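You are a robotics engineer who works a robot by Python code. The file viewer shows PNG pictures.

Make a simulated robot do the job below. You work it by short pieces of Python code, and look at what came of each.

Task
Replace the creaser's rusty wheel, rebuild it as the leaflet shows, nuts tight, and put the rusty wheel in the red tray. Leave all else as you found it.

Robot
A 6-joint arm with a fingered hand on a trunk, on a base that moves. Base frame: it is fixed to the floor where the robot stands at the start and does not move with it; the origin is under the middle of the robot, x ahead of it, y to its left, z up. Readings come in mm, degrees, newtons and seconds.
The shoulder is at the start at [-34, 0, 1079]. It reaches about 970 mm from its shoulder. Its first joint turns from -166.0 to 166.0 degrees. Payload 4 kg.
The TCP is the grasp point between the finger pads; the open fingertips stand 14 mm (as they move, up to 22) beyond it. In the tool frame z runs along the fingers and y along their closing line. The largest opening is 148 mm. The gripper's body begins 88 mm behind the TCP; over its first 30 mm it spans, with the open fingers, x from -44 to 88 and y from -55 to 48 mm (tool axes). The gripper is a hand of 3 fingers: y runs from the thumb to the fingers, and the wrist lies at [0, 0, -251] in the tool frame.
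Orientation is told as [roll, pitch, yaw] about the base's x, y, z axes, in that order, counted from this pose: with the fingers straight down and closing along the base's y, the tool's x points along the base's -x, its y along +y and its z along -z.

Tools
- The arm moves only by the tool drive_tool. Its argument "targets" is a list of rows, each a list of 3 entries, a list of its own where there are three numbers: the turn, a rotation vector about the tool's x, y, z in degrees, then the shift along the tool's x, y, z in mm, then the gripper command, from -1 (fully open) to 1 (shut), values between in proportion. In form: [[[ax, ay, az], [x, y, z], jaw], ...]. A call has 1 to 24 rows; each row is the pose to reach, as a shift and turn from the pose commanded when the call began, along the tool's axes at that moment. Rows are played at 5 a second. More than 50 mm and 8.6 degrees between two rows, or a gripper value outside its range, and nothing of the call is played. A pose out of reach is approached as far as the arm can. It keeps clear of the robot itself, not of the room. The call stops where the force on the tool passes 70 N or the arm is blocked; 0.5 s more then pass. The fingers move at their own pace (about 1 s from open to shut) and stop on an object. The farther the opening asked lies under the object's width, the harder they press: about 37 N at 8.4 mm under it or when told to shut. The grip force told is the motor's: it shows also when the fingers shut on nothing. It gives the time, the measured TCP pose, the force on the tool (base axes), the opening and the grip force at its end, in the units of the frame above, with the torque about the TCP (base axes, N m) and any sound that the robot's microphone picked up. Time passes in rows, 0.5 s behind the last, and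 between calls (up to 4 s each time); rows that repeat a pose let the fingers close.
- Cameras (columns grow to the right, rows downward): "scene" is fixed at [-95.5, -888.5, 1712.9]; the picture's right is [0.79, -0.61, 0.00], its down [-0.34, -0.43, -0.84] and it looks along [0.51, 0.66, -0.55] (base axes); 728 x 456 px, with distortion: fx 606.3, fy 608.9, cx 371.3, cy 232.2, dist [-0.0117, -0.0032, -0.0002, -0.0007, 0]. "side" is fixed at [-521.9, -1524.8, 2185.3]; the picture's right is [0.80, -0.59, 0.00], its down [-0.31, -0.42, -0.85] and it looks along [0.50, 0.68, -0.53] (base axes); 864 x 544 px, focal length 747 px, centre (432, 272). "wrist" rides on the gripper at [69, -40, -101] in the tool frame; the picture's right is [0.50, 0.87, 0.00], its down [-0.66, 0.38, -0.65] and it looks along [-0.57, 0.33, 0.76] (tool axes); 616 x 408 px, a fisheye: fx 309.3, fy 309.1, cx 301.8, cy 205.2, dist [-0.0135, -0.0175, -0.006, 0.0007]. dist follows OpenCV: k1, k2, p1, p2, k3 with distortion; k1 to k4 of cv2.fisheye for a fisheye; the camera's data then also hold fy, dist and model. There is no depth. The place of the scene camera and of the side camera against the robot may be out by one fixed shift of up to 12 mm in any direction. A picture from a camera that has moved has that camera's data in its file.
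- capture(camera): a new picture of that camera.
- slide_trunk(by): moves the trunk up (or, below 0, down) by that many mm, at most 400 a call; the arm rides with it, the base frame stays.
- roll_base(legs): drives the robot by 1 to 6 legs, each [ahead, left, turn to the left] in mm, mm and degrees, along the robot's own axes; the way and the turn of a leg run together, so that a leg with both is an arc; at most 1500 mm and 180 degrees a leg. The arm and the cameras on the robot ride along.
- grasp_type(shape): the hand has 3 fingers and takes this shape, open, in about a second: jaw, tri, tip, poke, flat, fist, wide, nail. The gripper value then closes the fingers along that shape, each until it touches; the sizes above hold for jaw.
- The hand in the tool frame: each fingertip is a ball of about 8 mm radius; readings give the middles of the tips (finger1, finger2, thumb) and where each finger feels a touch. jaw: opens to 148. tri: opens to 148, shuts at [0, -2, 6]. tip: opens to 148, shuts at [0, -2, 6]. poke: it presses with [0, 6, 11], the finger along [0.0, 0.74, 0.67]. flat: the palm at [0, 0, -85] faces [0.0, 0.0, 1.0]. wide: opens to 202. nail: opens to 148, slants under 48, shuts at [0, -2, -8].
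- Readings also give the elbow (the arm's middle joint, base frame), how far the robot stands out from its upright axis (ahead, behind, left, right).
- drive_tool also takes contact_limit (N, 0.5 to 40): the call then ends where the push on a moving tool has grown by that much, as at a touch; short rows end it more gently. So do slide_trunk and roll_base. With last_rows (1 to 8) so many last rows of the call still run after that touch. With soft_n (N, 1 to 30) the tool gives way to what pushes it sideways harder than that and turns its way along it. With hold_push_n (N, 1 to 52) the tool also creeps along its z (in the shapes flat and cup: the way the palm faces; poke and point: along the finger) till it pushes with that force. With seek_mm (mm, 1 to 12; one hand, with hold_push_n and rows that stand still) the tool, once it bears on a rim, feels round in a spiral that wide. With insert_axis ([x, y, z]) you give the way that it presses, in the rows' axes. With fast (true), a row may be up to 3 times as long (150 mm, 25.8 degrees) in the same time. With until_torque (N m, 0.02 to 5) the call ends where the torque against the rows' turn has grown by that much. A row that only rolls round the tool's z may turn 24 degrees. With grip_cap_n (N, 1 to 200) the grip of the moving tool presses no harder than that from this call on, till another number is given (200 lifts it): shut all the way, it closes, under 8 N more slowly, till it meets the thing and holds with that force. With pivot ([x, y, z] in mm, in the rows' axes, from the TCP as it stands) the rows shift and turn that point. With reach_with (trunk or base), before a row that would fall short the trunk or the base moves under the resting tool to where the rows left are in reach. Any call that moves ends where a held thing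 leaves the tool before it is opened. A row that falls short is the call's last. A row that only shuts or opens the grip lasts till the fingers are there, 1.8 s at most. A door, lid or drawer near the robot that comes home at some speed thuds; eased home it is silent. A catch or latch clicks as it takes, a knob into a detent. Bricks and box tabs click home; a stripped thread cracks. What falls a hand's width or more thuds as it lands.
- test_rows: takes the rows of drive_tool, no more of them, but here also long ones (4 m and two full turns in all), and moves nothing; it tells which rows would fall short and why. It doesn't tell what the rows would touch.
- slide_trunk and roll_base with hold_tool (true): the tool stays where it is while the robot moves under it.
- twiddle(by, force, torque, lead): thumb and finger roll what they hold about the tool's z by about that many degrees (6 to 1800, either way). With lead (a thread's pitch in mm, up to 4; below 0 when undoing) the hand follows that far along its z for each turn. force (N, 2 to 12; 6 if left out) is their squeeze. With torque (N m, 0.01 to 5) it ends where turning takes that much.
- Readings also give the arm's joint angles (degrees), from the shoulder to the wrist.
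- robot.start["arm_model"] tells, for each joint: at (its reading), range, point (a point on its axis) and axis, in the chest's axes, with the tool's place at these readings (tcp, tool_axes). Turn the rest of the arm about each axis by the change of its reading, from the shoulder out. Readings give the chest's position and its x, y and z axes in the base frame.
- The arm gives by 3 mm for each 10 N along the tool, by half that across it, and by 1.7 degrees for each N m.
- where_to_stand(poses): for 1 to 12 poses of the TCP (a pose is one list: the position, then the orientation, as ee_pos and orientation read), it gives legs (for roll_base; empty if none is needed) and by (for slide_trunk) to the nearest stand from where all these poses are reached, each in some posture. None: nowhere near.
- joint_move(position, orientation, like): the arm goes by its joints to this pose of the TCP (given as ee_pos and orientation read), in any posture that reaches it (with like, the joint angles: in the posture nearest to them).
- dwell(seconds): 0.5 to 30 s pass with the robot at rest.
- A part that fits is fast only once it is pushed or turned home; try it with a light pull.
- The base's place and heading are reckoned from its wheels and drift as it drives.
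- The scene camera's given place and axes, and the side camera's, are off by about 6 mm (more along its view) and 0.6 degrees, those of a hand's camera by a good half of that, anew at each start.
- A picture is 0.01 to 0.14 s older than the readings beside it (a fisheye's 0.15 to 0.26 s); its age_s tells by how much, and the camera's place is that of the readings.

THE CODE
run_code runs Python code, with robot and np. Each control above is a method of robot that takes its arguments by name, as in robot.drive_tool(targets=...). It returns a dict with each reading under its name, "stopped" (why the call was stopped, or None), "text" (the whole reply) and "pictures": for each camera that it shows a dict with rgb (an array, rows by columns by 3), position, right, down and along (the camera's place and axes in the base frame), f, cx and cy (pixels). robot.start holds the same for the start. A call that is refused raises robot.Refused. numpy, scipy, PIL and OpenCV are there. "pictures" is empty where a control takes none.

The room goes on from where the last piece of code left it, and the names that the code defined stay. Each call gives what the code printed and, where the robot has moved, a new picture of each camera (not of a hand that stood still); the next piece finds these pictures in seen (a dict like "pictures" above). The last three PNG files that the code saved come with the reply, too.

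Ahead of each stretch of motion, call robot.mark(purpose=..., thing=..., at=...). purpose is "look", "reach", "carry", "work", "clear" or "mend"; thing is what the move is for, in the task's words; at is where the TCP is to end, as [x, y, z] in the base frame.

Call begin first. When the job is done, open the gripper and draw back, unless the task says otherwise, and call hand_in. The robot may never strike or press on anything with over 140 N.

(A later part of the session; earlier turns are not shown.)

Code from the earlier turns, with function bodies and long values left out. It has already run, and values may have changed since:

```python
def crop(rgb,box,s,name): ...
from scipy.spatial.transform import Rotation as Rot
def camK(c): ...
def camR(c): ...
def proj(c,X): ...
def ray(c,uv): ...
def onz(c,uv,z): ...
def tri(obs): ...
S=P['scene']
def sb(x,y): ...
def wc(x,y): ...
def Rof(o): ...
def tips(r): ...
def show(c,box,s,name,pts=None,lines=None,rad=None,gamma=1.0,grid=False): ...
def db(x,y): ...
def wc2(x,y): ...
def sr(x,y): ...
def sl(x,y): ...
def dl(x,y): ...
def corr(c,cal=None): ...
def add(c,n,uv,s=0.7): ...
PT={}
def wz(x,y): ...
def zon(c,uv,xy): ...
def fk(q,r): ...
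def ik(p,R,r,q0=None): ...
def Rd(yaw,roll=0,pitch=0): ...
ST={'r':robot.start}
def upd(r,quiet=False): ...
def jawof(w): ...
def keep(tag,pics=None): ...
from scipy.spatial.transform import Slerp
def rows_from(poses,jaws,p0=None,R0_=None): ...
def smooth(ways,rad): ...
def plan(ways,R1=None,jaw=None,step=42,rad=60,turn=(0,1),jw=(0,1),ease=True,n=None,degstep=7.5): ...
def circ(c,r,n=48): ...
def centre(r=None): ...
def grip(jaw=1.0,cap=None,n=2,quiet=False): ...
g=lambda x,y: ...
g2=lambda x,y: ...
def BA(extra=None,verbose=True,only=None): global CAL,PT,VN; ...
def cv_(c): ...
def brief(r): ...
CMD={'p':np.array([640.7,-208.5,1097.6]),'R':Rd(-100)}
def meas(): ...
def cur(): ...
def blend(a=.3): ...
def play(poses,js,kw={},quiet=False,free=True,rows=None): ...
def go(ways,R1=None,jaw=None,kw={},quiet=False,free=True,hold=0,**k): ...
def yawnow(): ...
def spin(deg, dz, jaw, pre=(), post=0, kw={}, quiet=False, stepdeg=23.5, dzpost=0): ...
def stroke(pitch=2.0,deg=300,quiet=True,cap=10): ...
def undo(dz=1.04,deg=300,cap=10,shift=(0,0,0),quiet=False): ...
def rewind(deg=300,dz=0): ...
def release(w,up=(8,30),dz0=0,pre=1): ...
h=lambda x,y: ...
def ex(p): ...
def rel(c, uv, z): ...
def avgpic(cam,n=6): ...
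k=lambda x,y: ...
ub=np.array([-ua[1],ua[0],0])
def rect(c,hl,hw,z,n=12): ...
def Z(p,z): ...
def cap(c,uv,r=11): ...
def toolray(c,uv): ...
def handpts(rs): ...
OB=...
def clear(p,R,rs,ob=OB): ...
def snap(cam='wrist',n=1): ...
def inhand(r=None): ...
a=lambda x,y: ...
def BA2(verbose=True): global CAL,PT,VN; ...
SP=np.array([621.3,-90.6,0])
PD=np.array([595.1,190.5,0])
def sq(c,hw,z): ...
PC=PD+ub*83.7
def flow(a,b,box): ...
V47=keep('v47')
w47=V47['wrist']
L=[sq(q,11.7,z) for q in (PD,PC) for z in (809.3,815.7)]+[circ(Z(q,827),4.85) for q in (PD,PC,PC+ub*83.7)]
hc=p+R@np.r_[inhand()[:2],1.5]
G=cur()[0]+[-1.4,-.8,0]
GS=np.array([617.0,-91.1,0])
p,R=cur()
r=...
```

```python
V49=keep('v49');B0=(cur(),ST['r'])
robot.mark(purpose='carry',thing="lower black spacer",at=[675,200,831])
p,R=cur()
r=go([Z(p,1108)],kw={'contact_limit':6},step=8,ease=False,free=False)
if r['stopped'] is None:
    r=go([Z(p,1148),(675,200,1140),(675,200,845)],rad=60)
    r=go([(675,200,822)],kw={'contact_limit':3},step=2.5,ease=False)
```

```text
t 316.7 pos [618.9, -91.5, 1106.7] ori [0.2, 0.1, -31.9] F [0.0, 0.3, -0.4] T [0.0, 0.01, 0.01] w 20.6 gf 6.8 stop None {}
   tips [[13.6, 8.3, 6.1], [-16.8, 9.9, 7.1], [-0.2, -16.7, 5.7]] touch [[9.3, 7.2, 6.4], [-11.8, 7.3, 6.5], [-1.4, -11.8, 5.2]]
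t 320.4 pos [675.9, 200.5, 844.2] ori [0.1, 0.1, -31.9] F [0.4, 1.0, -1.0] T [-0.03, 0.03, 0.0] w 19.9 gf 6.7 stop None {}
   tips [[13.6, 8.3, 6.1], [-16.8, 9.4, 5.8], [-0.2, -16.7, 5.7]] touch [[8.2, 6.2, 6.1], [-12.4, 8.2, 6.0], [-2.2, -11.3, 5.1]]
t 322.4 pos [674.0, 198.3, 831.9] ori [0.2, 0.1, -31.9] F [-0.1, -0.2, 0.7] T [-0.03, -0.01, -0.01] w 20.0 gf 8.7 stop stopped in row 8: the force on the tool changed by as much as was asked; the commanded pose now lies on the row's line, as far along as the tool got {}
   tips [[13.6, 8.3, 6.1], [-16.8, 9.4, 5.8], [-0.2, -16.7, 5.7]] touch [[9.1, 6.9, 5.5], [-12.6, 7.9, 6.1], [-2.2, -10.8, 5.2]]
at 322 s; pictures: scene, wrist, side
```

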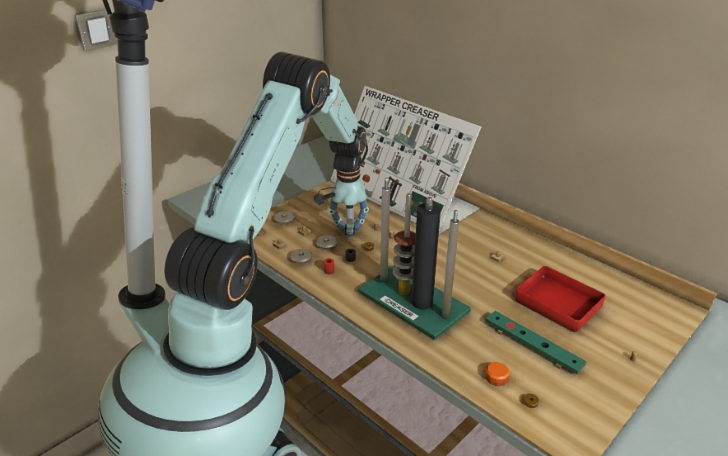

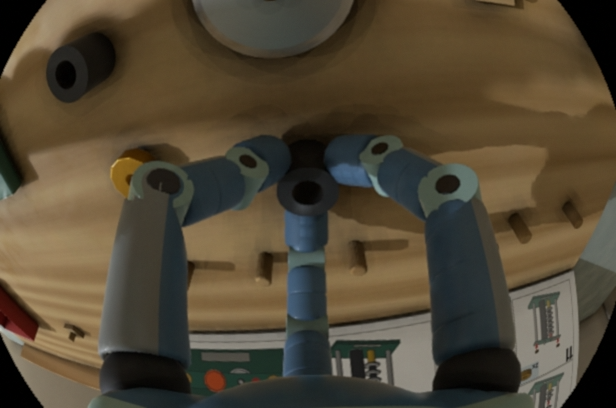

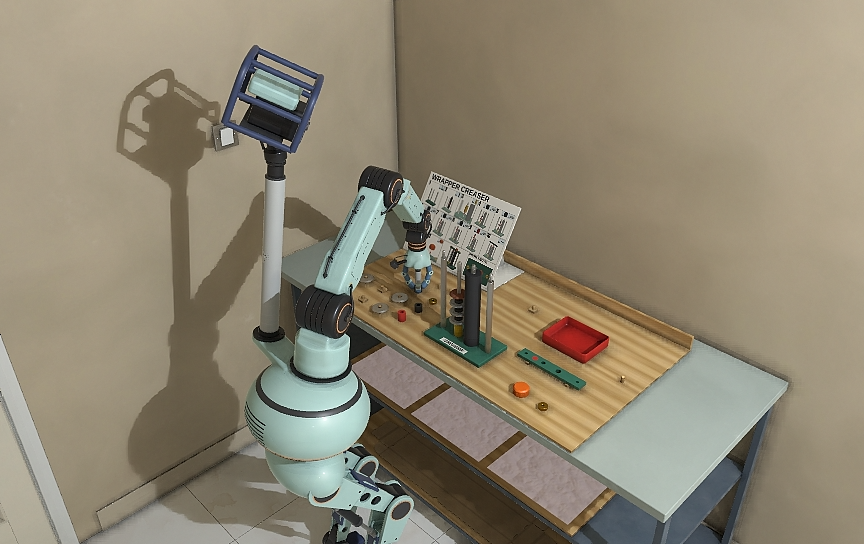

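```python
V50=keep('v50');B1=(cur(),centre()[0],ST['r'])
OB['spindle']=(SP,820,1081.6,6);PL=np.r_[PT['studL'][:2],0];PR=np.r_[PT['studR'][:2],0];RO=np.r_[PT['shaft'][:2],0]
for k,c_ in (('roller',RO),('shaft',RO),('postL',PL),('studL',PL),('postR',PR),('studR',PR)): OB[k]=(c_,)+OB[k][1:]
OB['low']=(SP,870,946.5,27)
def Rside(az,pitch,up):
    a,b=np.radians(az),np.radians(pitch);z=np.array([np.cos(a)*np.cos(b),np.sin(a)*np.cos(b),-np.sin(b)])
    x=np.array([np.cos(a)*np.sin(b),np.sin(a)*np.sin(b),np.cos(b)])*up;return np.c_[x,np.cross(z,x),z]
def iktrack(poses,q0=None):
    q=np.array(q0 if q0 is not None else ST['r']['joint angles'],float);out=[]
    for p,R in poses:
        q,e=ik(np.array(p,float),R,ST['r'],q);out.append(np.r_[q,e])
    return np.array(out)
def interp(a,b,n):
    s=Slerp([0,1],Rot.from_matrix([a[1],b[1]]));return [(np.array(a[0])+(np.array(b[0])-a[0])*t,s(t).as_matrix()) for t in np.linspace(0,1,n+1)[1:]]
WC=Z(SP,973)
def Upose(az,pitch,up,yoff=27.5,zoff=4):
    R=Rside(az,pitch,up);return WC-R@np.array([0,-yoff,zoff]),R
start=(np.array([675,200,960.]),cur()[1])
for up in (1,-1):
  for az in (-91,-86,-81,-76,-71):
    for pitch in (0,10):
        U=Upose(az,pitch,up);Q=iktrack([start]+interp(start,U,8))
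        c1=clear(U[0],U[1],[70,70,70]);c2=clear(U[0],U[1],[9,9,62])
        print(up,az,pitch,Q[-1].round(0),'open',min((v,k) for k,v in c1.items()),'shut',sorted((v,k) for k,v in c2.items())[:2])
```

```text
1 -91 0 [ -29.   43.    0.  108.  -62.  104. -106.    0.] open ((11.3, 2), 'postL') shut [((5.7, 1), 'low'), ((11.1, 2), 'postL')]
1 -91 10 [ -30.   37.    0.  110.  -60.   96. -109.    0.] open ((10.6, 2), 'postL') shut [((7.5, 1), 'low'), ((10.5, 2), 'postL')]
1 -86 0 [ -30.   42.    0.  112.  -66.  102. -104.    0.] open ((6.5, 2), 'postL') shut [((5.7, 1), 'low'), ((6.4, 2), 'postL')]
1 -86 10 [ -31.   36.    0.  114.  -63.   94. -107.    0.] open ((5.7, 2), 'postL') shut [((5.6, 2), 'postL'), ((7.5, 1), 'low')]
1 -81 0 [ -31.   41.    0.  117.  -69.  100. -102.    0.] open ((2.2, 2), 'postL') shut [((2.0, 2), 'postL'), ((5.7, 1), 'low')]
1 -81 10 [ -31.   34.    0.  119.  -67.   92. -106.    0.] open ((1.5, 2), 'postL') shut [((1.3, 2), 'postL'), ((7.5, 1), 'low')]
1 -76 0 [ -32.   40.    0.  121.  -73.   98. -100.    0.] open ((-2.2, 2), 'postL') shut [((-2.4, 2), 'postL'), ((5.7, 1), 'low')]
1 -76 10 [ -32.   33.    0.  123.  -71.   90. -104.    0.] open ((-2.9, 2), 'postL') shut [((-3.1, 2), 'postL'), ((7.5, 1), 'low')]
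1 -71 0 [-33.  39.   0. 125. -77.  97. -97.   0.] open ((-5.7, 2), 'postL') shut [((-5.9, 2), 'postL'), ((5.7, 1), 'low')]
1 -71 10 [ -33.   32.    0.  127.  -76.   88. -102.    0.] open ((-6.4, 2), 'postL') shut [((-6.7, 2), 'postL'), ((7.5, 1), 'low')]
-1 -91 0 [-26.  46.   0.  98. -67. 106.  67.   0.] open ((-5.2, 2), 'postL') shut [((-5.5, 2), 'postL'), ((5.7, 0), 'low')]
-1 -91 10 [-26.  41.   0. 100. -63.  98.  65.   0.] open ((-6.1, 2), 'postL') shut [((-6.3, 2), 'postL'), ((7.5, 0), 'low')]
-1 -86 0 [-28.  45.   0. 102. -70. 103.  69.   0.] open ((-1.7, 2), 'postL') shut [((-1.9, 2), 'postL'), ((5.7, 0), 'low')]
-1 -86 10 [-28.  39.   0. 104. -66.  96.  66.   0.] open ((-2.4, 2), 'postL') shut [((-2.6, 2), 'postL'), ((7.5, 0), 'low')]
-1 -81 0 [-29.  44.   0. 106. -73. 101.  71.   0.] open ((2.8, 2), 'postL') shut [((2.6, 2), 'postL'), ((5.7, 0), 'low')]
-1 -81 10 [-29.  38.   0. 108. -70.  93.  67.   0.] open ((2.0, 2), 'postL') shut [((1.8, 2), 'postL'), ((7.5, 0), 'low')]
-1 -76 0 [-30.  42.   0. 110. -76.  99.  73.   0.] open ((7.0, 2), 'postL') shut [((5.7, 0), 'low'), ((6.9, 2), 'postL')]
-1 -76 10 [-30.  36.   0. 112. -73.  91.  69.   0.] open ((6.3, 2), 'postL') shut [((6.2, 2), 'postL'), ((7.5, 0), 'low')]
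-1 -71 0 [-31.  41.   0. 115. -80.  98.  75.   0.] open ((11.9, 2), 'postL') shut [((5.7, 0), 'low'), ((11.7, 2), 'postL')]
-1 -71 10 [-31.  35.   0. 117. -77.  89.  71.   0.] open ((11.2, 2), 'postL') shut [((7.5, 0), 'low'), ((11.1, 2), 'postL')]
at 322 s; pictures: none, as the robot has not moved
```

```python
def armclear(q):
    p,R,J=fk(q,ST['r']);segs=[(J[1],J[3],62),(J[3],J[4],58),(J[4],J[5],50),(J[5],p-R[:,2]*135,50)];best=1e9
    for a,b,rad in segs:
        X=a+np.linspace(0,1,25)[:,None]*(b-a)
        for n,(c,z0,z1,r_) in OB.items():
            dr=np.hypot(X[:,0]-c[0],X[:,1]-c[1])-r_;dz=np.maximum(X[:,2]-z1,z0-X[:,2])
            d=np.where((dr>0)&(dz>0),np.hypot(dr,dz),np.maximum(dr,dz))-rad;best=min(best,d.min())
    return round(best)
U=Upose(-89,5,1);UP=(U[0]-U[1][:,2]*105,U[1]);print(U[0],UP[0])
path=[start]+interp(start,UP,10)+interp(UP,U,3)
Q=iktrack(path)
for (p,R),q in zip(path,Q): print(p.round(0),q.round(0),armclear(q[:7]),min(v[0] for v in clear(p,R,[70]*3).values()))
print('tray',PT['trayFL'],PT['trayBL'])
sc=corr(V50['scene'] if False else S)
TR=[onz(sc,sr(*u),840) for u in [(232,297),(375,180),(678,325),(540,452)]];TC=np.mean(TR,0);print(TR,TC)
H=(Z(U[0],1125),U[1])
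for az,pit,tp in [(0,65,(0,-15)),(15,65,(0,-20)),(25,62,(5,-25))]:
    Rf=Rside(az,pit,-1);wc_=Z(TC+[tp[0],tp[1],0],843);F=(wc_-Rf@np.array([0,-27.5,4]),Rf);FA=(F[0]+[0,0,60],Rf)
    M=(np.array([760,-330,1190.]),Slerp([0,1],Rot.from_matrix([H[1],Rf]))(.8).as_matrix())
    M0=(np.array([610,-110,1215.]),Slerp([0,1],Rot.from_matrix([H[1],Rf]))(.3).as_matrix())
    path=[U,H]+interp(H,M0,3)+interp(M0,M,4)+interp(M,FA,4)+[F];Qq=iktrack(path,Q[-1][:7]);print('--',az,pit)
    for (p,R),q in zip(path,Qq): print(p.round(0),q.round(0),armclear(q[:7]),min(v[0] for v in clear(p,R,[9,9,62]).values()))
```

```text
[593.7 -87.1 973.3] [591.9  17.5 982.5]
[675. 200. 960.] [-31.  27.   0.  88.  -6.  57. -24.   0.] 180 151.6
[667. 182. 962.] [-30.  31.   0.  81.  -6.  70. -35.   0.] 178 128.6
[658. 163. 964.] [-30.  35.   0.  74.  -8.  82. -45.   0.] 178 109.3
[650. 145. 967.] [-30.  39.   0.  69. -11.  93. -54.   0.] 178 93.9
[642. 127. 969.] [-31.  43.   0.  66. -16. 101. -63.   0.] 178 82.7
[633. 109. 971.] [-32.  46.   0.  65. -22. 107. -73.   0.] 174 75.1
[625.  90. 973.] [-33.  47.   0.  68. -28. 111. -82.   0.] 170 70.1
[617.  72. 976.] [-35.  47.   0.  73. -35. 112. -91.   0.] 162 66.3
[609.  54. 978.] [-37.  47.   0.  80. -42. 112. -98.   0.] 151 62.1
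[600.  36. 980.] [ -38.   46.    0.   89.  -48.  111. -105.    0.] 137 56.3
[592.  17. 982.] [ -40.   44.    0.   98.  -55.  108. -111.    0.] 123 46.8
[593. -17. 979.] [ -37.   42.    0.  103.  -57.  105. -109.    0.] 89 33.8
[593. -52. 976.] [ -34.   41.    0.  107.  -60.  102. -108.    0.] 54 29.9
[594. -87. 973.] [ -30.   39.    0.  111.  -63.   99. -106.    0.] 20 9.1
tray [ 817.9 -252.7  840.5] [ 939.5 -235.9  840.4]
[array([ 816.4, -253. ,  840. ]), array([ 939. , -235.4,  840. ]), array([ 961.3, -388.5,  840. ]), array([ 841.1, -402.9,  840. ])] [ 889.4 -319.9  840. ]
-- 0 65
[594. -87. 973.] [ -30.   39.    0.  111.  -63.   99. -106.    0.] 20 6.6
[ 594.  -87. 1125.] [ -32.   21.    0.  112.  -65.  108. -123.    0.] 36 23.6
[ 599.  -95. 1155.] [ -29.   16.    0.  105.  -61.  107. -122.    0.] 62 29.1
[ 605. -102. 1185.] [ -26.   12.    0.   99.  -56.  106. -122.    0.] 102 57.6
[ 610. -110. 1215.] [ -23.    8.    0.   92.  -51.  106. -121.    0.] 147 95.3
[ 648. -165. 1209.] [ -11.    8.    0.   85.  -44.   96. -121.    0.] 170 96.1
[ 685. -220. 1202.] [   1.   10.    0.   78.  -33.   87. -123.    0.] 179 100.0
[ 722. -275. 1196.] [  13.   14.    0.   69.  -19.   81. -125.    0.] 190 126.3
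[ 760. -330. 1190.] [  24.   21.    0.   59.   -4.   77. -128.    0.] 211 161.0
[ 792. -324. 1119.] [  24.   24.    0.   66.    0.   66. -124.    0.] 166 133.0
[ 824. -319. 1048.] [  23.   29.    0.   70.    6.   55. -122.    0.] 139 139.1
[ 856. -313.  977.] [  23.   35.    0.   71.   12.   45. -123.    0.] 123 150.2
[ 888. -307.  907.] [  22.   43.    0.   69.   21.   37. -125.    0.] 74 172.4
[ 888. -307.  847.] [  22.   48.    0.   70.   24.   32. -129.    0.] 39 172.4
-- 15 65
[594. -87. 973.] [ -30.   39.    0.  111.  -63.   99. -106.    0.] 20 6.6
[ 594.  -87. 1125.] [ -32.   21.    0.  112.  -65.  108. -123.    0.] 36 23.6
[ 599.  -95. 1155.] [ -29.   15.    0.  106.  -61.  106. -124.    0.] 63 30.7
[ 605. -102. 1185.] [ -27.   11.    0.  100.  -56.  105. -125.    0.] 104 59.6
[ 610. -110. 1215.] [ -23.    7.    0.   93.  -50.  104. -126.    0.] 150 97.1
[ 648. -165. 1209.] [ -10.    7.    0.   86.  -42.   93. -128.    0.] 173 96.0
[ 685. -220. 1202.] [   3.    9.    0.   79.  -30.   85. -133.    0.] 181 99.5
[ 722. -275. 1196.] [  15.   14.    0.   69.  -16.   80. -138.    0.] 192 127.3
[ 760. -330. 1190.] [  26.   22.    0.   57.    1.   79. -143.    0.] 215 168.8
[ 790. -326. 1119.] [  26.   25.    0.   64.    6.   69. -141.    0.] 171 140.4
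[ 820. -322. 1048.] [  26.   30.    0.   67.   12.   59. -141.    0.] 145 144.2
[ 851. -318.  977.] [  26.   37.    0.   68.   20.   51. -143.    0.] 130 156.1
[ 881. -314.  907.] [  25.   45.    0.   66.   29.   44. -147.    0.] 84 176.7
[ 881. -314.  847.] [  25.   50.    0.   66.   32.   39. -151.    0.] 52 176.7
-- 25 62
[594. -87. 973.] [ -30.   39.    0.  111.  -63.   99. -106.    0.] 20 6.6
[ 594.  -87. 1125.] [ -32.   21.    0.  112.  -65.  108. -123.    0.] 36 23.6
[ 599.  -95. 1155.] [ -29.   15.    0.  106.  -61.  106. -125.    0.] 64 31.9
[ 605. -102. 1185.] [ -27.    9.    0.  100.  -56.  104. -127.    0.] 106 61.3
[ 610. -110. 1215.] [ -23.    5.    0.   94.  -50.  102. -129.    0.] 152 99.0
[ 648. -165. 1209.] [ -10.    5.    0.   88.  -41.   91. -133.    0.] 176 96.0
[ 685. -220. 1202.] [   4.    7.    0.   80.  -28.   82. -140.    0.] 183 99.4
[ 722. -275. 1196.] [  17.   13.    0.   70.  -11.   78. -148.    0.] 193 128.0
[ 760. -330. 1190.] [  28.   22.    0.   57.    6.   79. -153.    0.] 217 173.4
[ 790. -328. 1119.] [  28.   26.    0.   63.   12.   69. -153.    0.] 174 147.5
[ 821. -325. 1048.] [  28.   31.    0.   66.   19.   60. -155.    0.] 150 152.2
[ 851. -323.  977.] [  28.   38.    0.   66.   27.   54. -158.    0.] 135 166.1
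[ 881. -321.  907.] [  28.   47.    0.   62.   36.   49. -162.    0.] 91 187.1
[ 881. -321.  847.] [  27.   52.    0.   63.   39.   44. -166.    0.] 62 187.1
at 322 s; pictures: none, as the robot has not moved
```

```python
def plan2(keys,jaw=None,jw=(0,1),step=42,degstep=7.8,cut=2):
    K=[cur()]+[(np.array(p,float),R) for p,R in keys]
    def mix(a,b,t): return (a[0]+t*(b[0]-a[0]),Rot.from_rotvec(t*Rot.from_matrix(b[1]@a[1].T).as_rotvec()).as_matrix()@a[1])
    for it in range(cut):
        N_=[K[0]]
        for i,(a,b) in enumerate(zip(K[:-1],K[1:])):
            if i>0: N_.append(mix(a,b,.25))
            if i<len(K)-2: N_.append(mix(a,b,.75))
        K=N_+[K[-1]]
    cost=np.r_[0,np.cumsum([max(np.linalg.norm(b[0]-a[0])/step,np.degrees(Rot.from_matrix(b[1]@a[1].T).magnitude())/degstep) for a,b in zip(K[:-1],K[1:])])]
    for N in range(2,60):
        v=np.minimum(1,np.minimum((np.arange(N)+1)/2.2,(N-np.arange(N))/2.2))
        if v.sum()>=cost[-1]: break
    t=np.r_[0,np.cumsum(v)][1:]/v.sum();out=[]
    for s in t*cost[-1]:
        i=min(np.searchsorted(cost,s,side='right')-1,len(K)-2);out.append(mix(K[i],K[i+1],(s-cost[i])/(cost[i+1]-cost[i])))
    j0=ST['jaw'];jaw=j0 if jaw is None else jaw
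    return out,list(j0+(jaw-j0)*np.clip((t-jw[0])/(jw[1]-jw[0]),0,1))
robot.mark(purpose='clear',thing="lower black spacer",at=[675,200,870])
r=release(42,up=(10,45),dz0=0.3)
U=Upose(-89,10,1);UP=(U[0]-U[1][:,2]*100,U[1]);print(U[0],UP[0])
poses,js=plan2([((650,135,945),Rside(-135,62,1)),((615,70,975),Rside(-100,32,1)),UP],jaw=jawof(126),jw=(.3,.9),degstep=8.3)
print(len(poses));Q=iktrack(poses)
for (p,R),q in zip(poses,Q): print(p.round(0),q.round(0),armclear(q[:7]),min(v[0] for v in clear(p,R,[71]*3).values()),round((handpts([71]*3)[:,:3]@R.T+p)[:,2].min()))
if len(poses)<=24: print(robot.test_rows(targets=rows_from(poses,js))['text'])
```

```text
t 324.3 pos [676.8, 199.0, 875.0] ori [0.2, 0.1, -31.9] F [0.1, -0.5, 0.1] T [-0.02, 0.02, -0.03] w 41.7 gf 0.1 stop None {}
   tips [[24.5, 15.2, 5.7], [-26.4, 15.8, 5.9], [-0.1, -28.9, 5.6]] touch None
[593.7 -87.1 973.7] [592.   11.3 991.1]
20
[674. 197. 879.] [-30.  33.   0.  90.  -5.  49. -28.   0.] 158 145.9 873
[672. 191. 886.] [-29.  34.   0.  89.  -4.  53. -37.   0.] 158 137.7 875
[670. 185. 892.] [-28.  34.   0.  86.  -3.  58. -45.   0.] 158 130.1 879
[667. 178. 899.] [-28.  35.   0.  84.  -3.  62. -53.   0.] 160 124.3 882
[665. 172. 906.] [-28.  35.   0.  82.  -3.  67. -61.   0.] 161 120.2 885
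[662. 166. 913.] [-28.  36.   0.  80.  -4.  71. -68.   0.] 164 117.8 889
[659. 159. 919.] [-28.  37.   0.  78.  -5.  75. -75.   0.] 167 116.3 892
[656. 152. 926.] [-28.  38.   0.  76.  -7.  79. -81.   0.] 167 115.7 896
[653. 145. 933.] [-28.  38.   0.  75.  -9.  83. -88.   0.] 167 115.9 900
[650. 136. 939.] [-29.  39.   0.  74. -12.  87. -94.   0.] 167 114.6 903
[646. 128. 946.] [-30.  39.   0.  73. -15.  90. -99.   0.] 167 114.9 907
[641. 118. 952.] [ -31.   40.    0.   74.  -19.   93. -104.    0.] 166 112.4 909
[635. 108. 957.] [ -33.   40.    0.   75.  -23.   95. -108.    0.] 165 98.3 912
[629.  97. 963.] [ -34.   40.    0.   77.  -28.   97. -111.    0.] 163 85.6 913
[623.  84. 968.] [ -36.   40.    0.   80.  -32.   98. -114.    0.] 159 73.5 915
[616.  71. 973.] [ -37.   39.    0.   84.  -37.   99. -115.    0.] 153 62.4 917
[609.  55. 979.] [ -38.   39.    0.   88.  -43.  101. -116.    0.] 145 52.6 920
[602.  37. 984.] [ -39.   39.    0.   93.  -48.  102. -115.    0.] 134 45.4 923
[595.  20. 989.] [ -40.   40.    0.   98.  -52.  104. -113.    0.] 122 42.1 927
[592.  11. 991.] [ -40.   40.    0.  100.  -54.  105. -112.    0.] 116 41.7 929
every row is in reach
fingertips at the last pose, as now bent (base frame): [[578.0, 1.0, 1014.0], [578.0, 9.0, 964.0], [622.0, 6.0, 990.0]]
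at 324 s; pictures: scene, wrist, side
```

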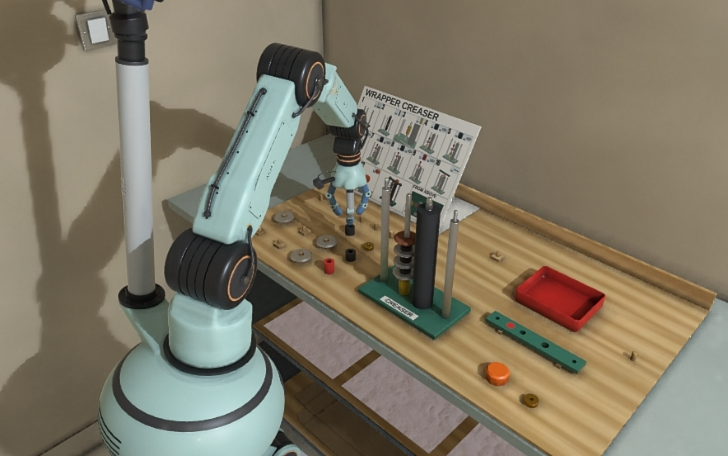

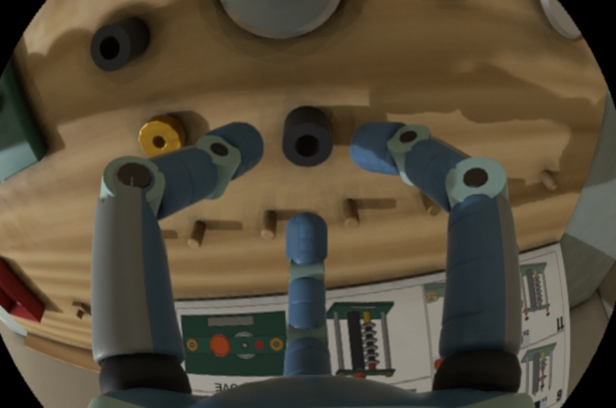

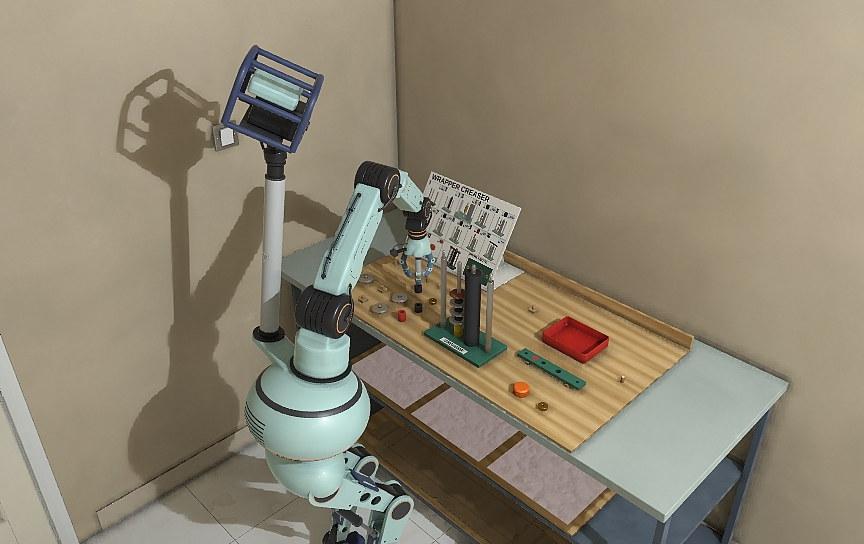

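```python
V51=keep('v51')
robot.mark(purpose='reach',thing="rusty wheel",at=[594,-87,974])
r=play(poses+[poses[-1]]*3,js+[js[-1]]*3);print(r['joint angles'],r['chest position'],CMD['p'],Rot.from_matrix(meas()[1]@UP[1].T).as_rotvec(degrees=True))
```

```text
t 329.0 pos [592.1, 12.6, 990.9] ori [1.0, 79.8, 92.4] F [0.33, 0.39, 0.21] T [-0.01, 0.01, -0.04] w 126.0 gf 0.0 stop None {}
   tips [[61.9, 35.3, 5.3], [-61.3, 35.2, 5.9], [0.1, -70.4, 6.5]] touch None
[-39.7, 39.8, 0.0, 100.1, -54.3, 104.5, -112.6] [162.0, -75.4, 1084.5] [592.   11.7 991. ] [0.2 0.2 0.4]
at 329 s; pictures: scene, wrist, side
```

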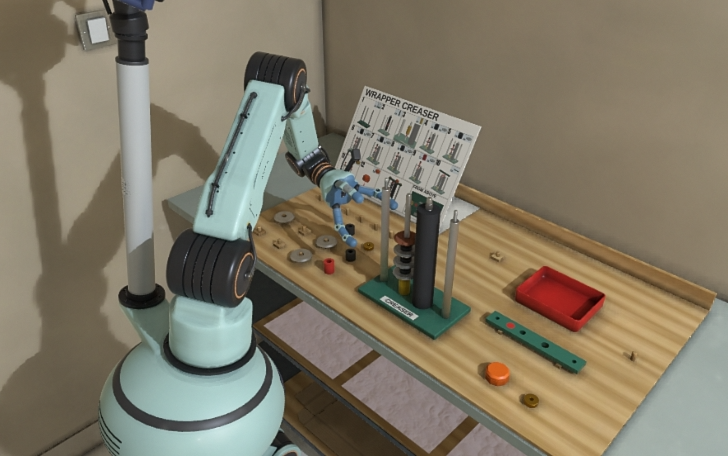

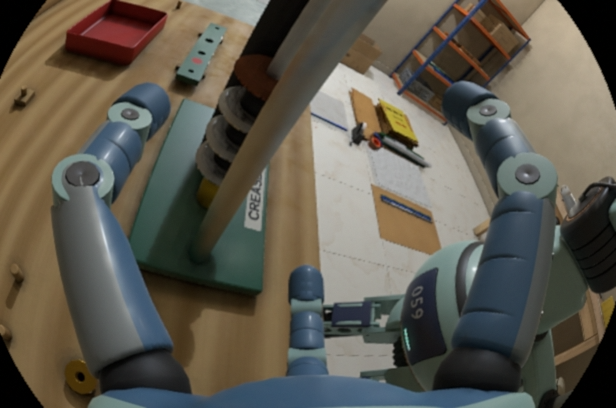

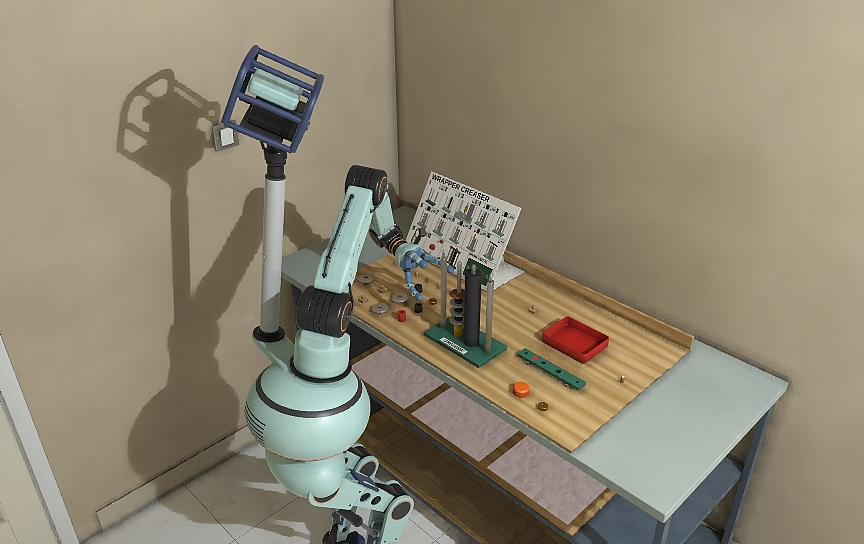

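```python
V52=keep('v52');w52=V52['wrist']
def cyl_edges(c,cen,r_,z0,z1):
    d=cen[:2]-c['position'][:2];D_=np.linalg.norm(d);d/=D_;n=np.array([-d[1],d[0]]);s=r_/D_;out=[]
    for sg in(1,-1):
        q=cen[:2]+r_*(sg*n*np.sqrt(1-s*s)-d*s);out.append(np.array([[q[0],q[1],z] for z in np.linspace(z0,z1,30)]))
    return out
def model_lines(c):
    return [circ(Z(SP,z),27) for z in (973,942,911,880)]+[circ(Z(SP,977.3),23)]+cyl_edges(c,PL,8,820,1070)+cyl_edges(c,SP,6,977,1078)+cyl_edges(c,RO,22.5,900,1069)
c=corr(w52)
show(c,(120,0,400,310),4,'a.png',gamma=.7,lines=model_lines(c),pts=[PT[n] for n in('bFL','bFR','bBR','lab3','lab4')],grid=True)
show(corr(V52['scene']),(310,150,440,270),8,'b.png',pts=tips(ST['r']),rad=8)
```

```text
at 329 s; pictures: a.png, b.png
```

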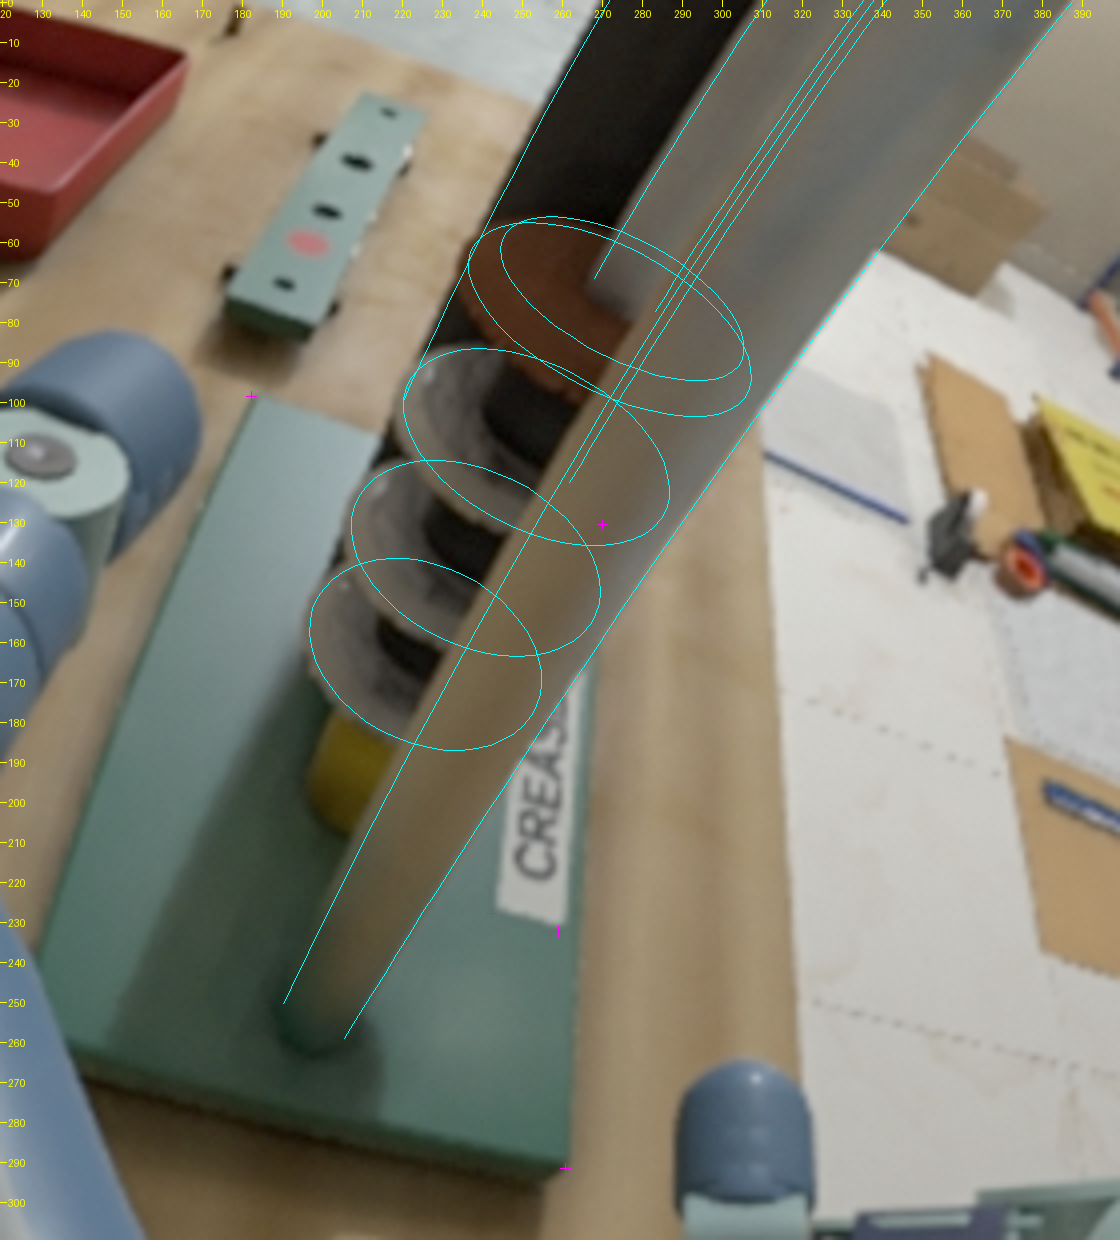

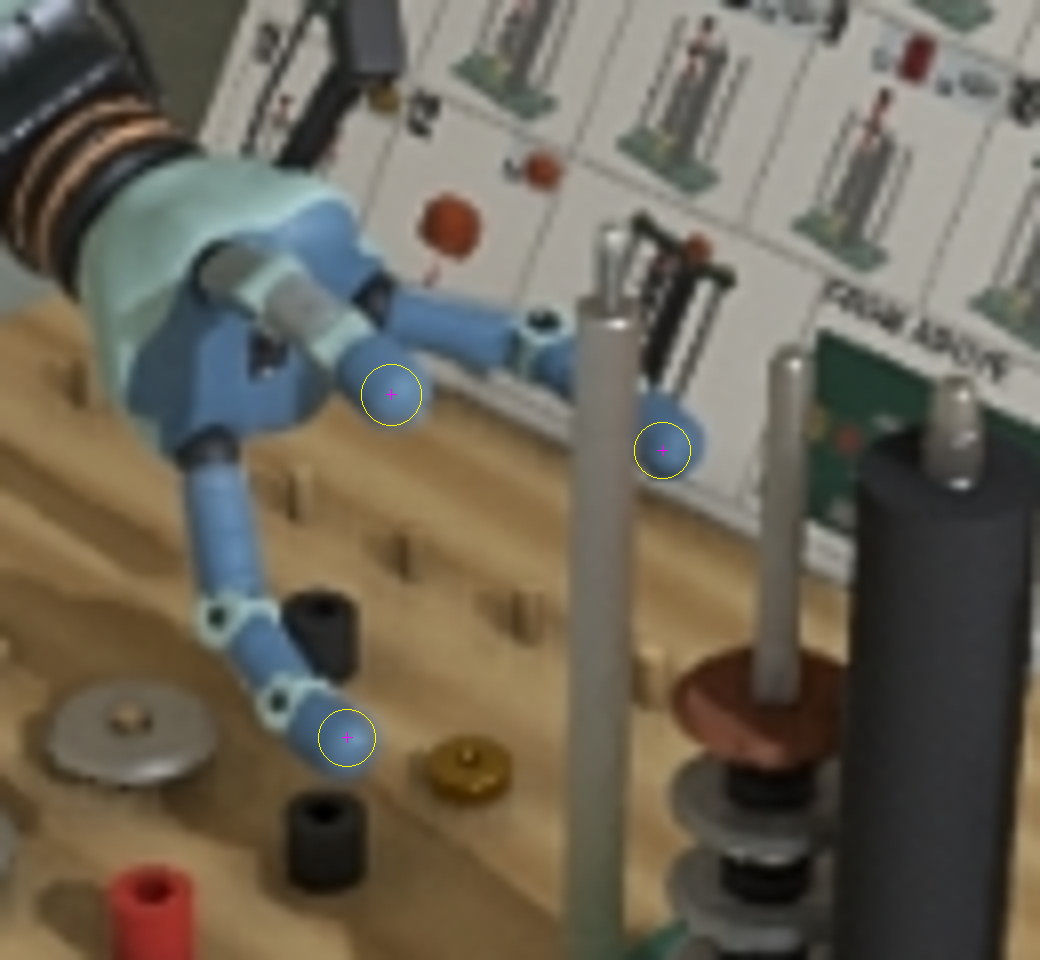

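```python
G=U[0]+[.6,0,0]
r=go([G-U[1][:,2]*50],U[1],step=20,quiet=True,free=False)
r=go([G],U[1],kw={'contact_limit':3.5},step=8,ease=False,free=False,hold=2)
```

```text
t 332.6 pos [594.8, -87.6, 973.4] ori [1.1, 79.7, 92.2] F [-0.25, -0.23, 0.45] T [0.04, 0.0, 0.0] w 126.0 gf 0.1 stop None {}
   tips [[61.9, 35.3, 5.3], [-61.3, 35.2, 5.9], [0.1, -70.4, 6.5]] touch None
at 333 s; pictures: scene, wrist, side
```

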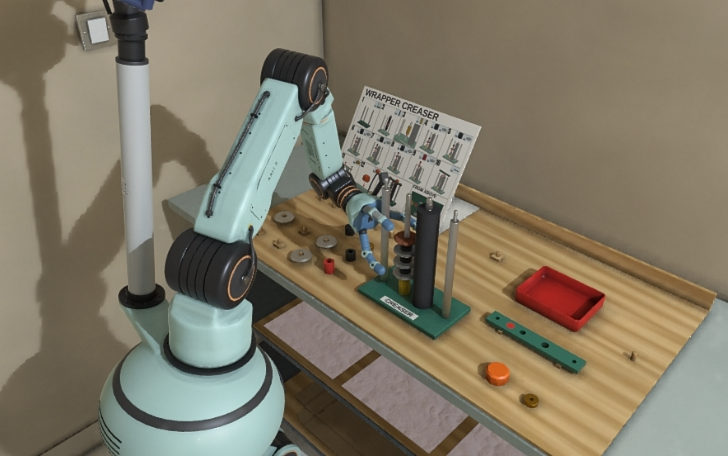

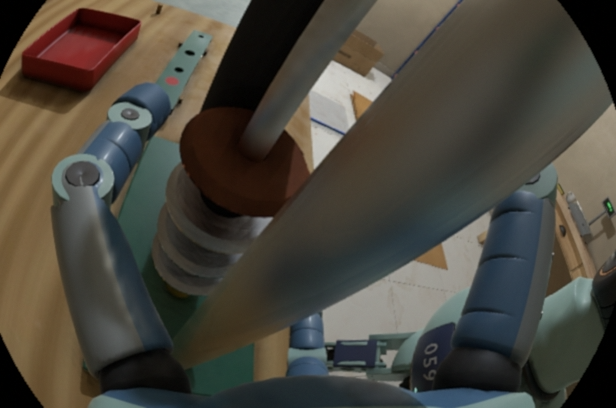

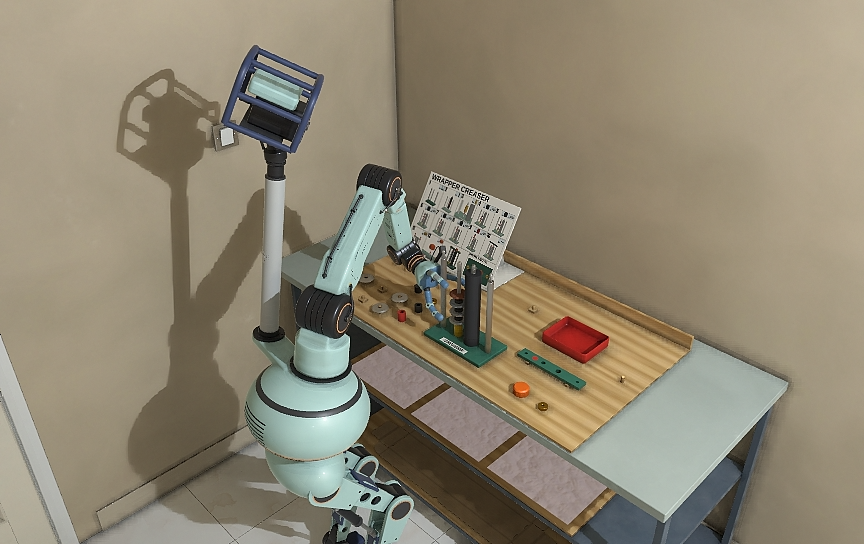

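```python
V53=keep('v53');w53=V53['wrist'];c=corr(w53)
show(c,(100,60,360,310),4.5,'a.png',gamma=.6,lines=model_lines(c),grid=True)
p,R=meas();print('wheel centre in tool',R.T@(Z(SP,973)-p))
```

```text
wheel centre in tool [  0.3 -26.4   3.5]
at 333 s; pictures: a.png
```

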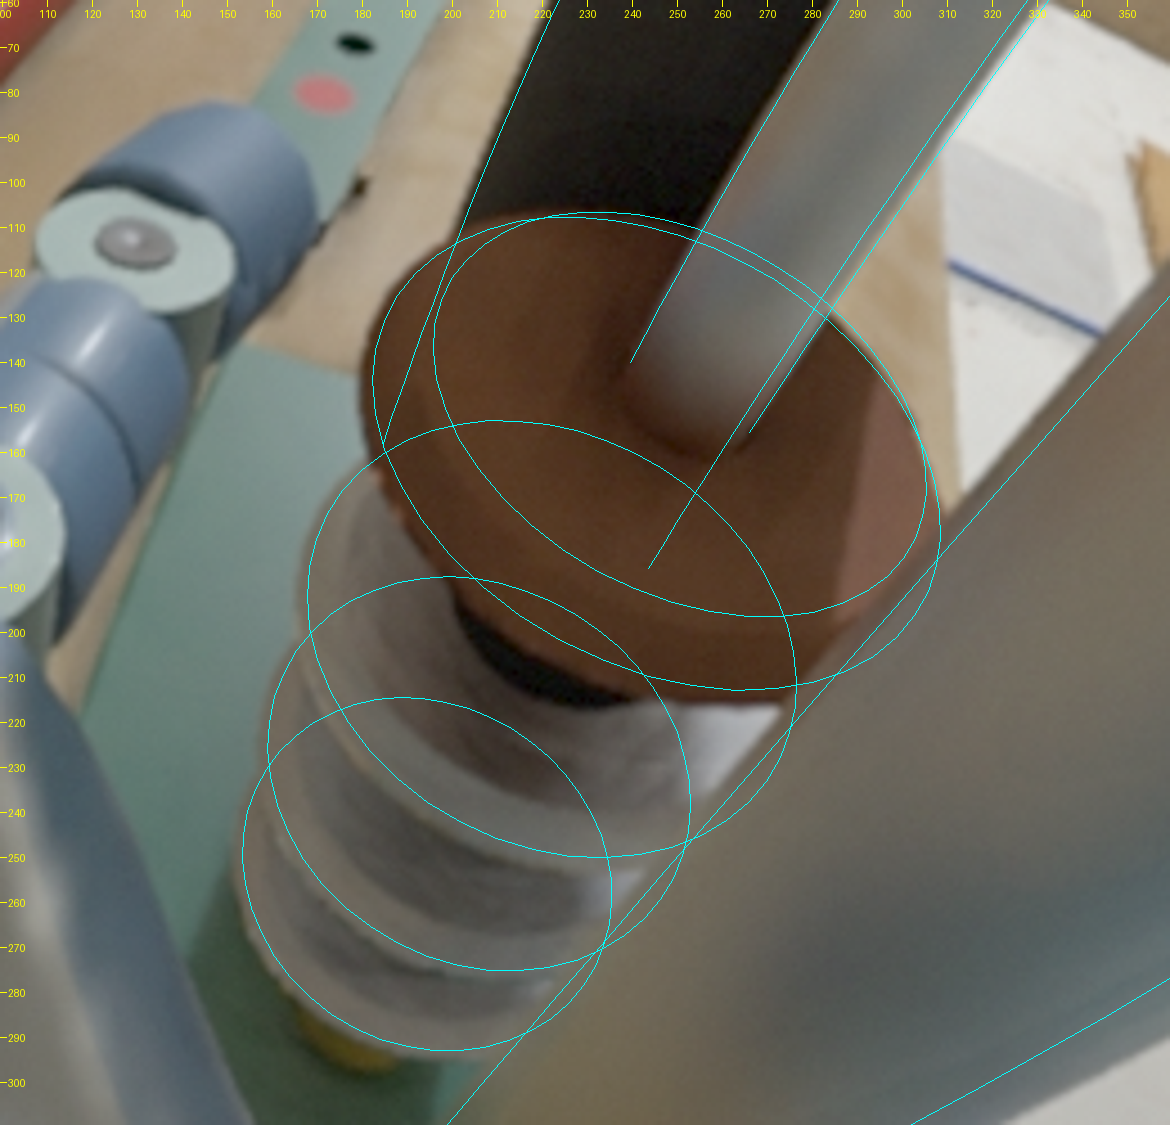

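```python
r=grip(1.0,15,n=4)
```

```text
t 338.4 pos [595.5, -90.0, 973.3] ori [1.1, 79.7, 92.2] F [0.23, -0.24, 0.0] T [-0.05, -0.02, -0.02] w 47.4 gf 15.0 stop None {}
   tips [[5.2, 3.9, 5.4], [-5.3, 3.8, 5.2], [0.3, -57.1, 6.5]] touch [[0.9, 1.3, 5.1], [-1.2, 0.5, 4.6], [0.7, -54.1, -0.3]]
   centre (array([622.2, -95.6, 972.3]), np.float64(30.491977440790727))
at 338 s; pictures: scene, wrist, side
```

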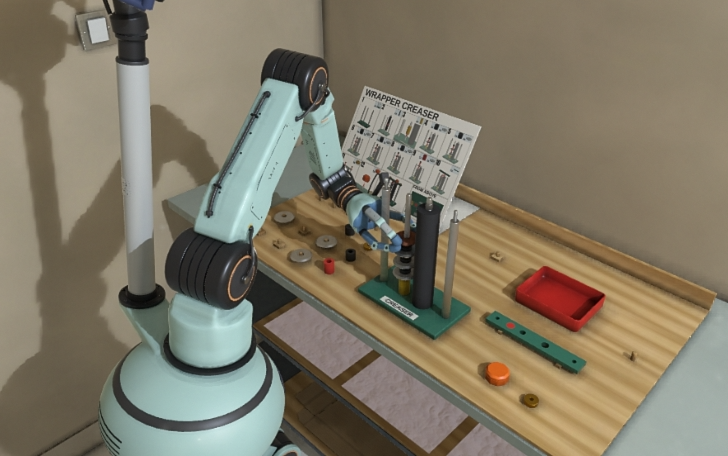

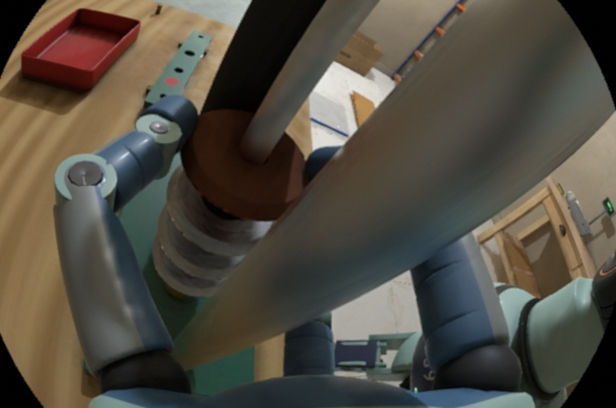

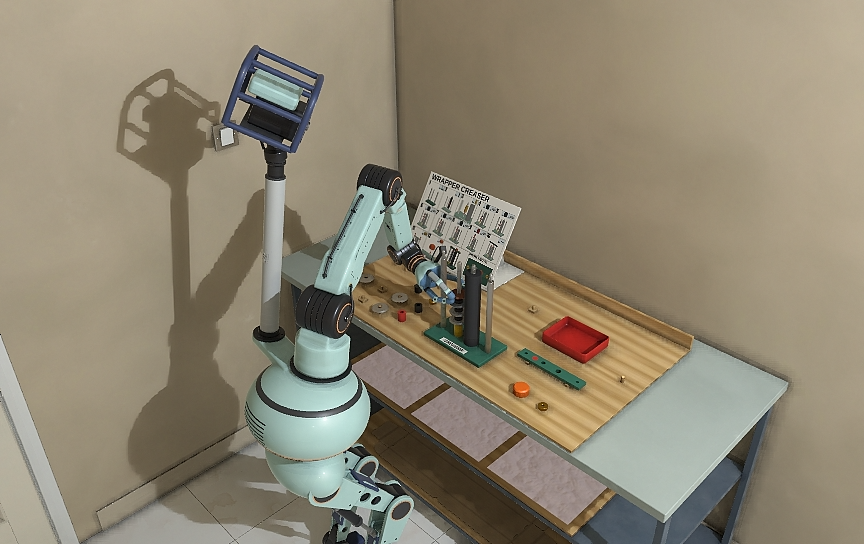

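```python
V54=keep('v54')
robot.mark(purpose='carry',thing="rusty wheel",at=[888,-307,847])
p,R=cur()
r=go([p+[0,0,70]],kw={'contact_limit':6},step=6,ease=False,free=False,hold=2)
```

```text
t 341.8 pos [594.5, -88.6, 1043.7] ori [0.9, 80.0, 91.8] F [4.26, -2.66, -2.31] T [-0.02, 0.09, -0.05] w 46.4 gf 15.1 stop None {}
   tips [[4.5, 5.1, 6.0], [-4.5, 4.4, 5.6], [-0.1, -56.9, 5.7]] touch [[1.8, 2.7, 6.1], [-0.6, 1.8, 6.1], [0.0, -53.5, 0.7]]
at 342 s; pictures: scene, wrist, side
```

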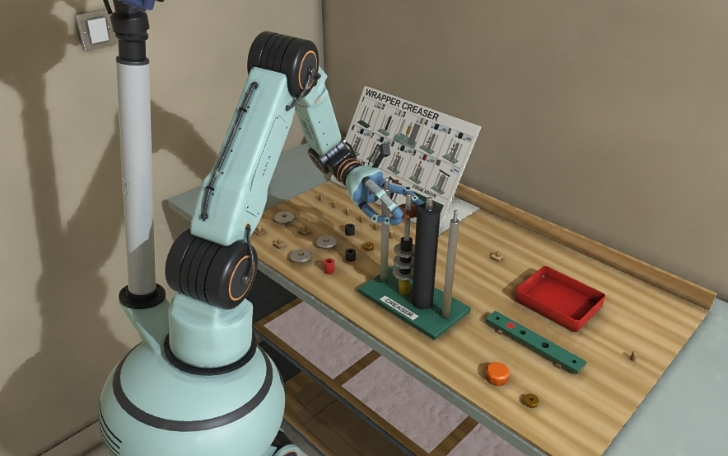

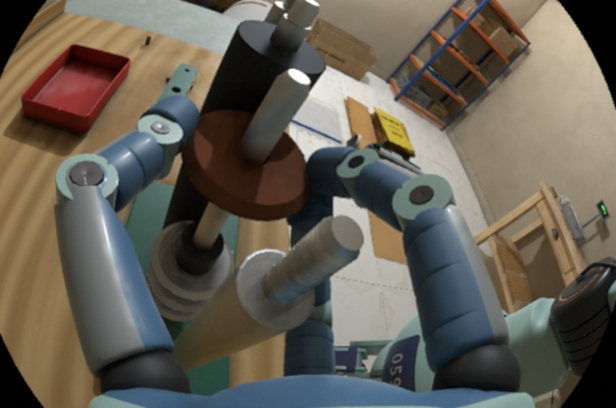

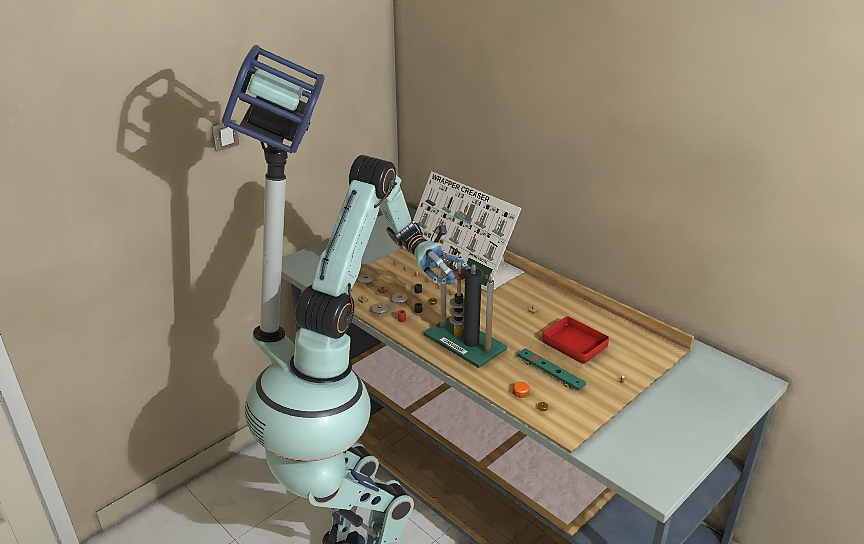

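```python
V55=keep('v55')
p,R=cur()
r=go([p+[1.1,-.7,6],p+[1.8,-1.1,66]],kw={'contact_limit':7},step=6,ease=False,free=False,hold=2,rad=3)
```

```text
t 345.1 pos [598.1, -89.1, 1108.6] ori [0.4, 79.9, 91.3] F [0.26, 0.15, -0.97] T [0.02, 0.06, 0.0] w 45.7 gf 15.3 stop None {}
   tips [[5.6, 5.6, 5.7], [-5.9, 5.6, 5.3], [0.3, -56.3, 5.5]] touch [[0.6, 2.8, 5.8], [-0.8, 2.8, 6.2], [-0.4, -52.2, 0.9]]
at 345 s; pictures: scene, wrist, side
```

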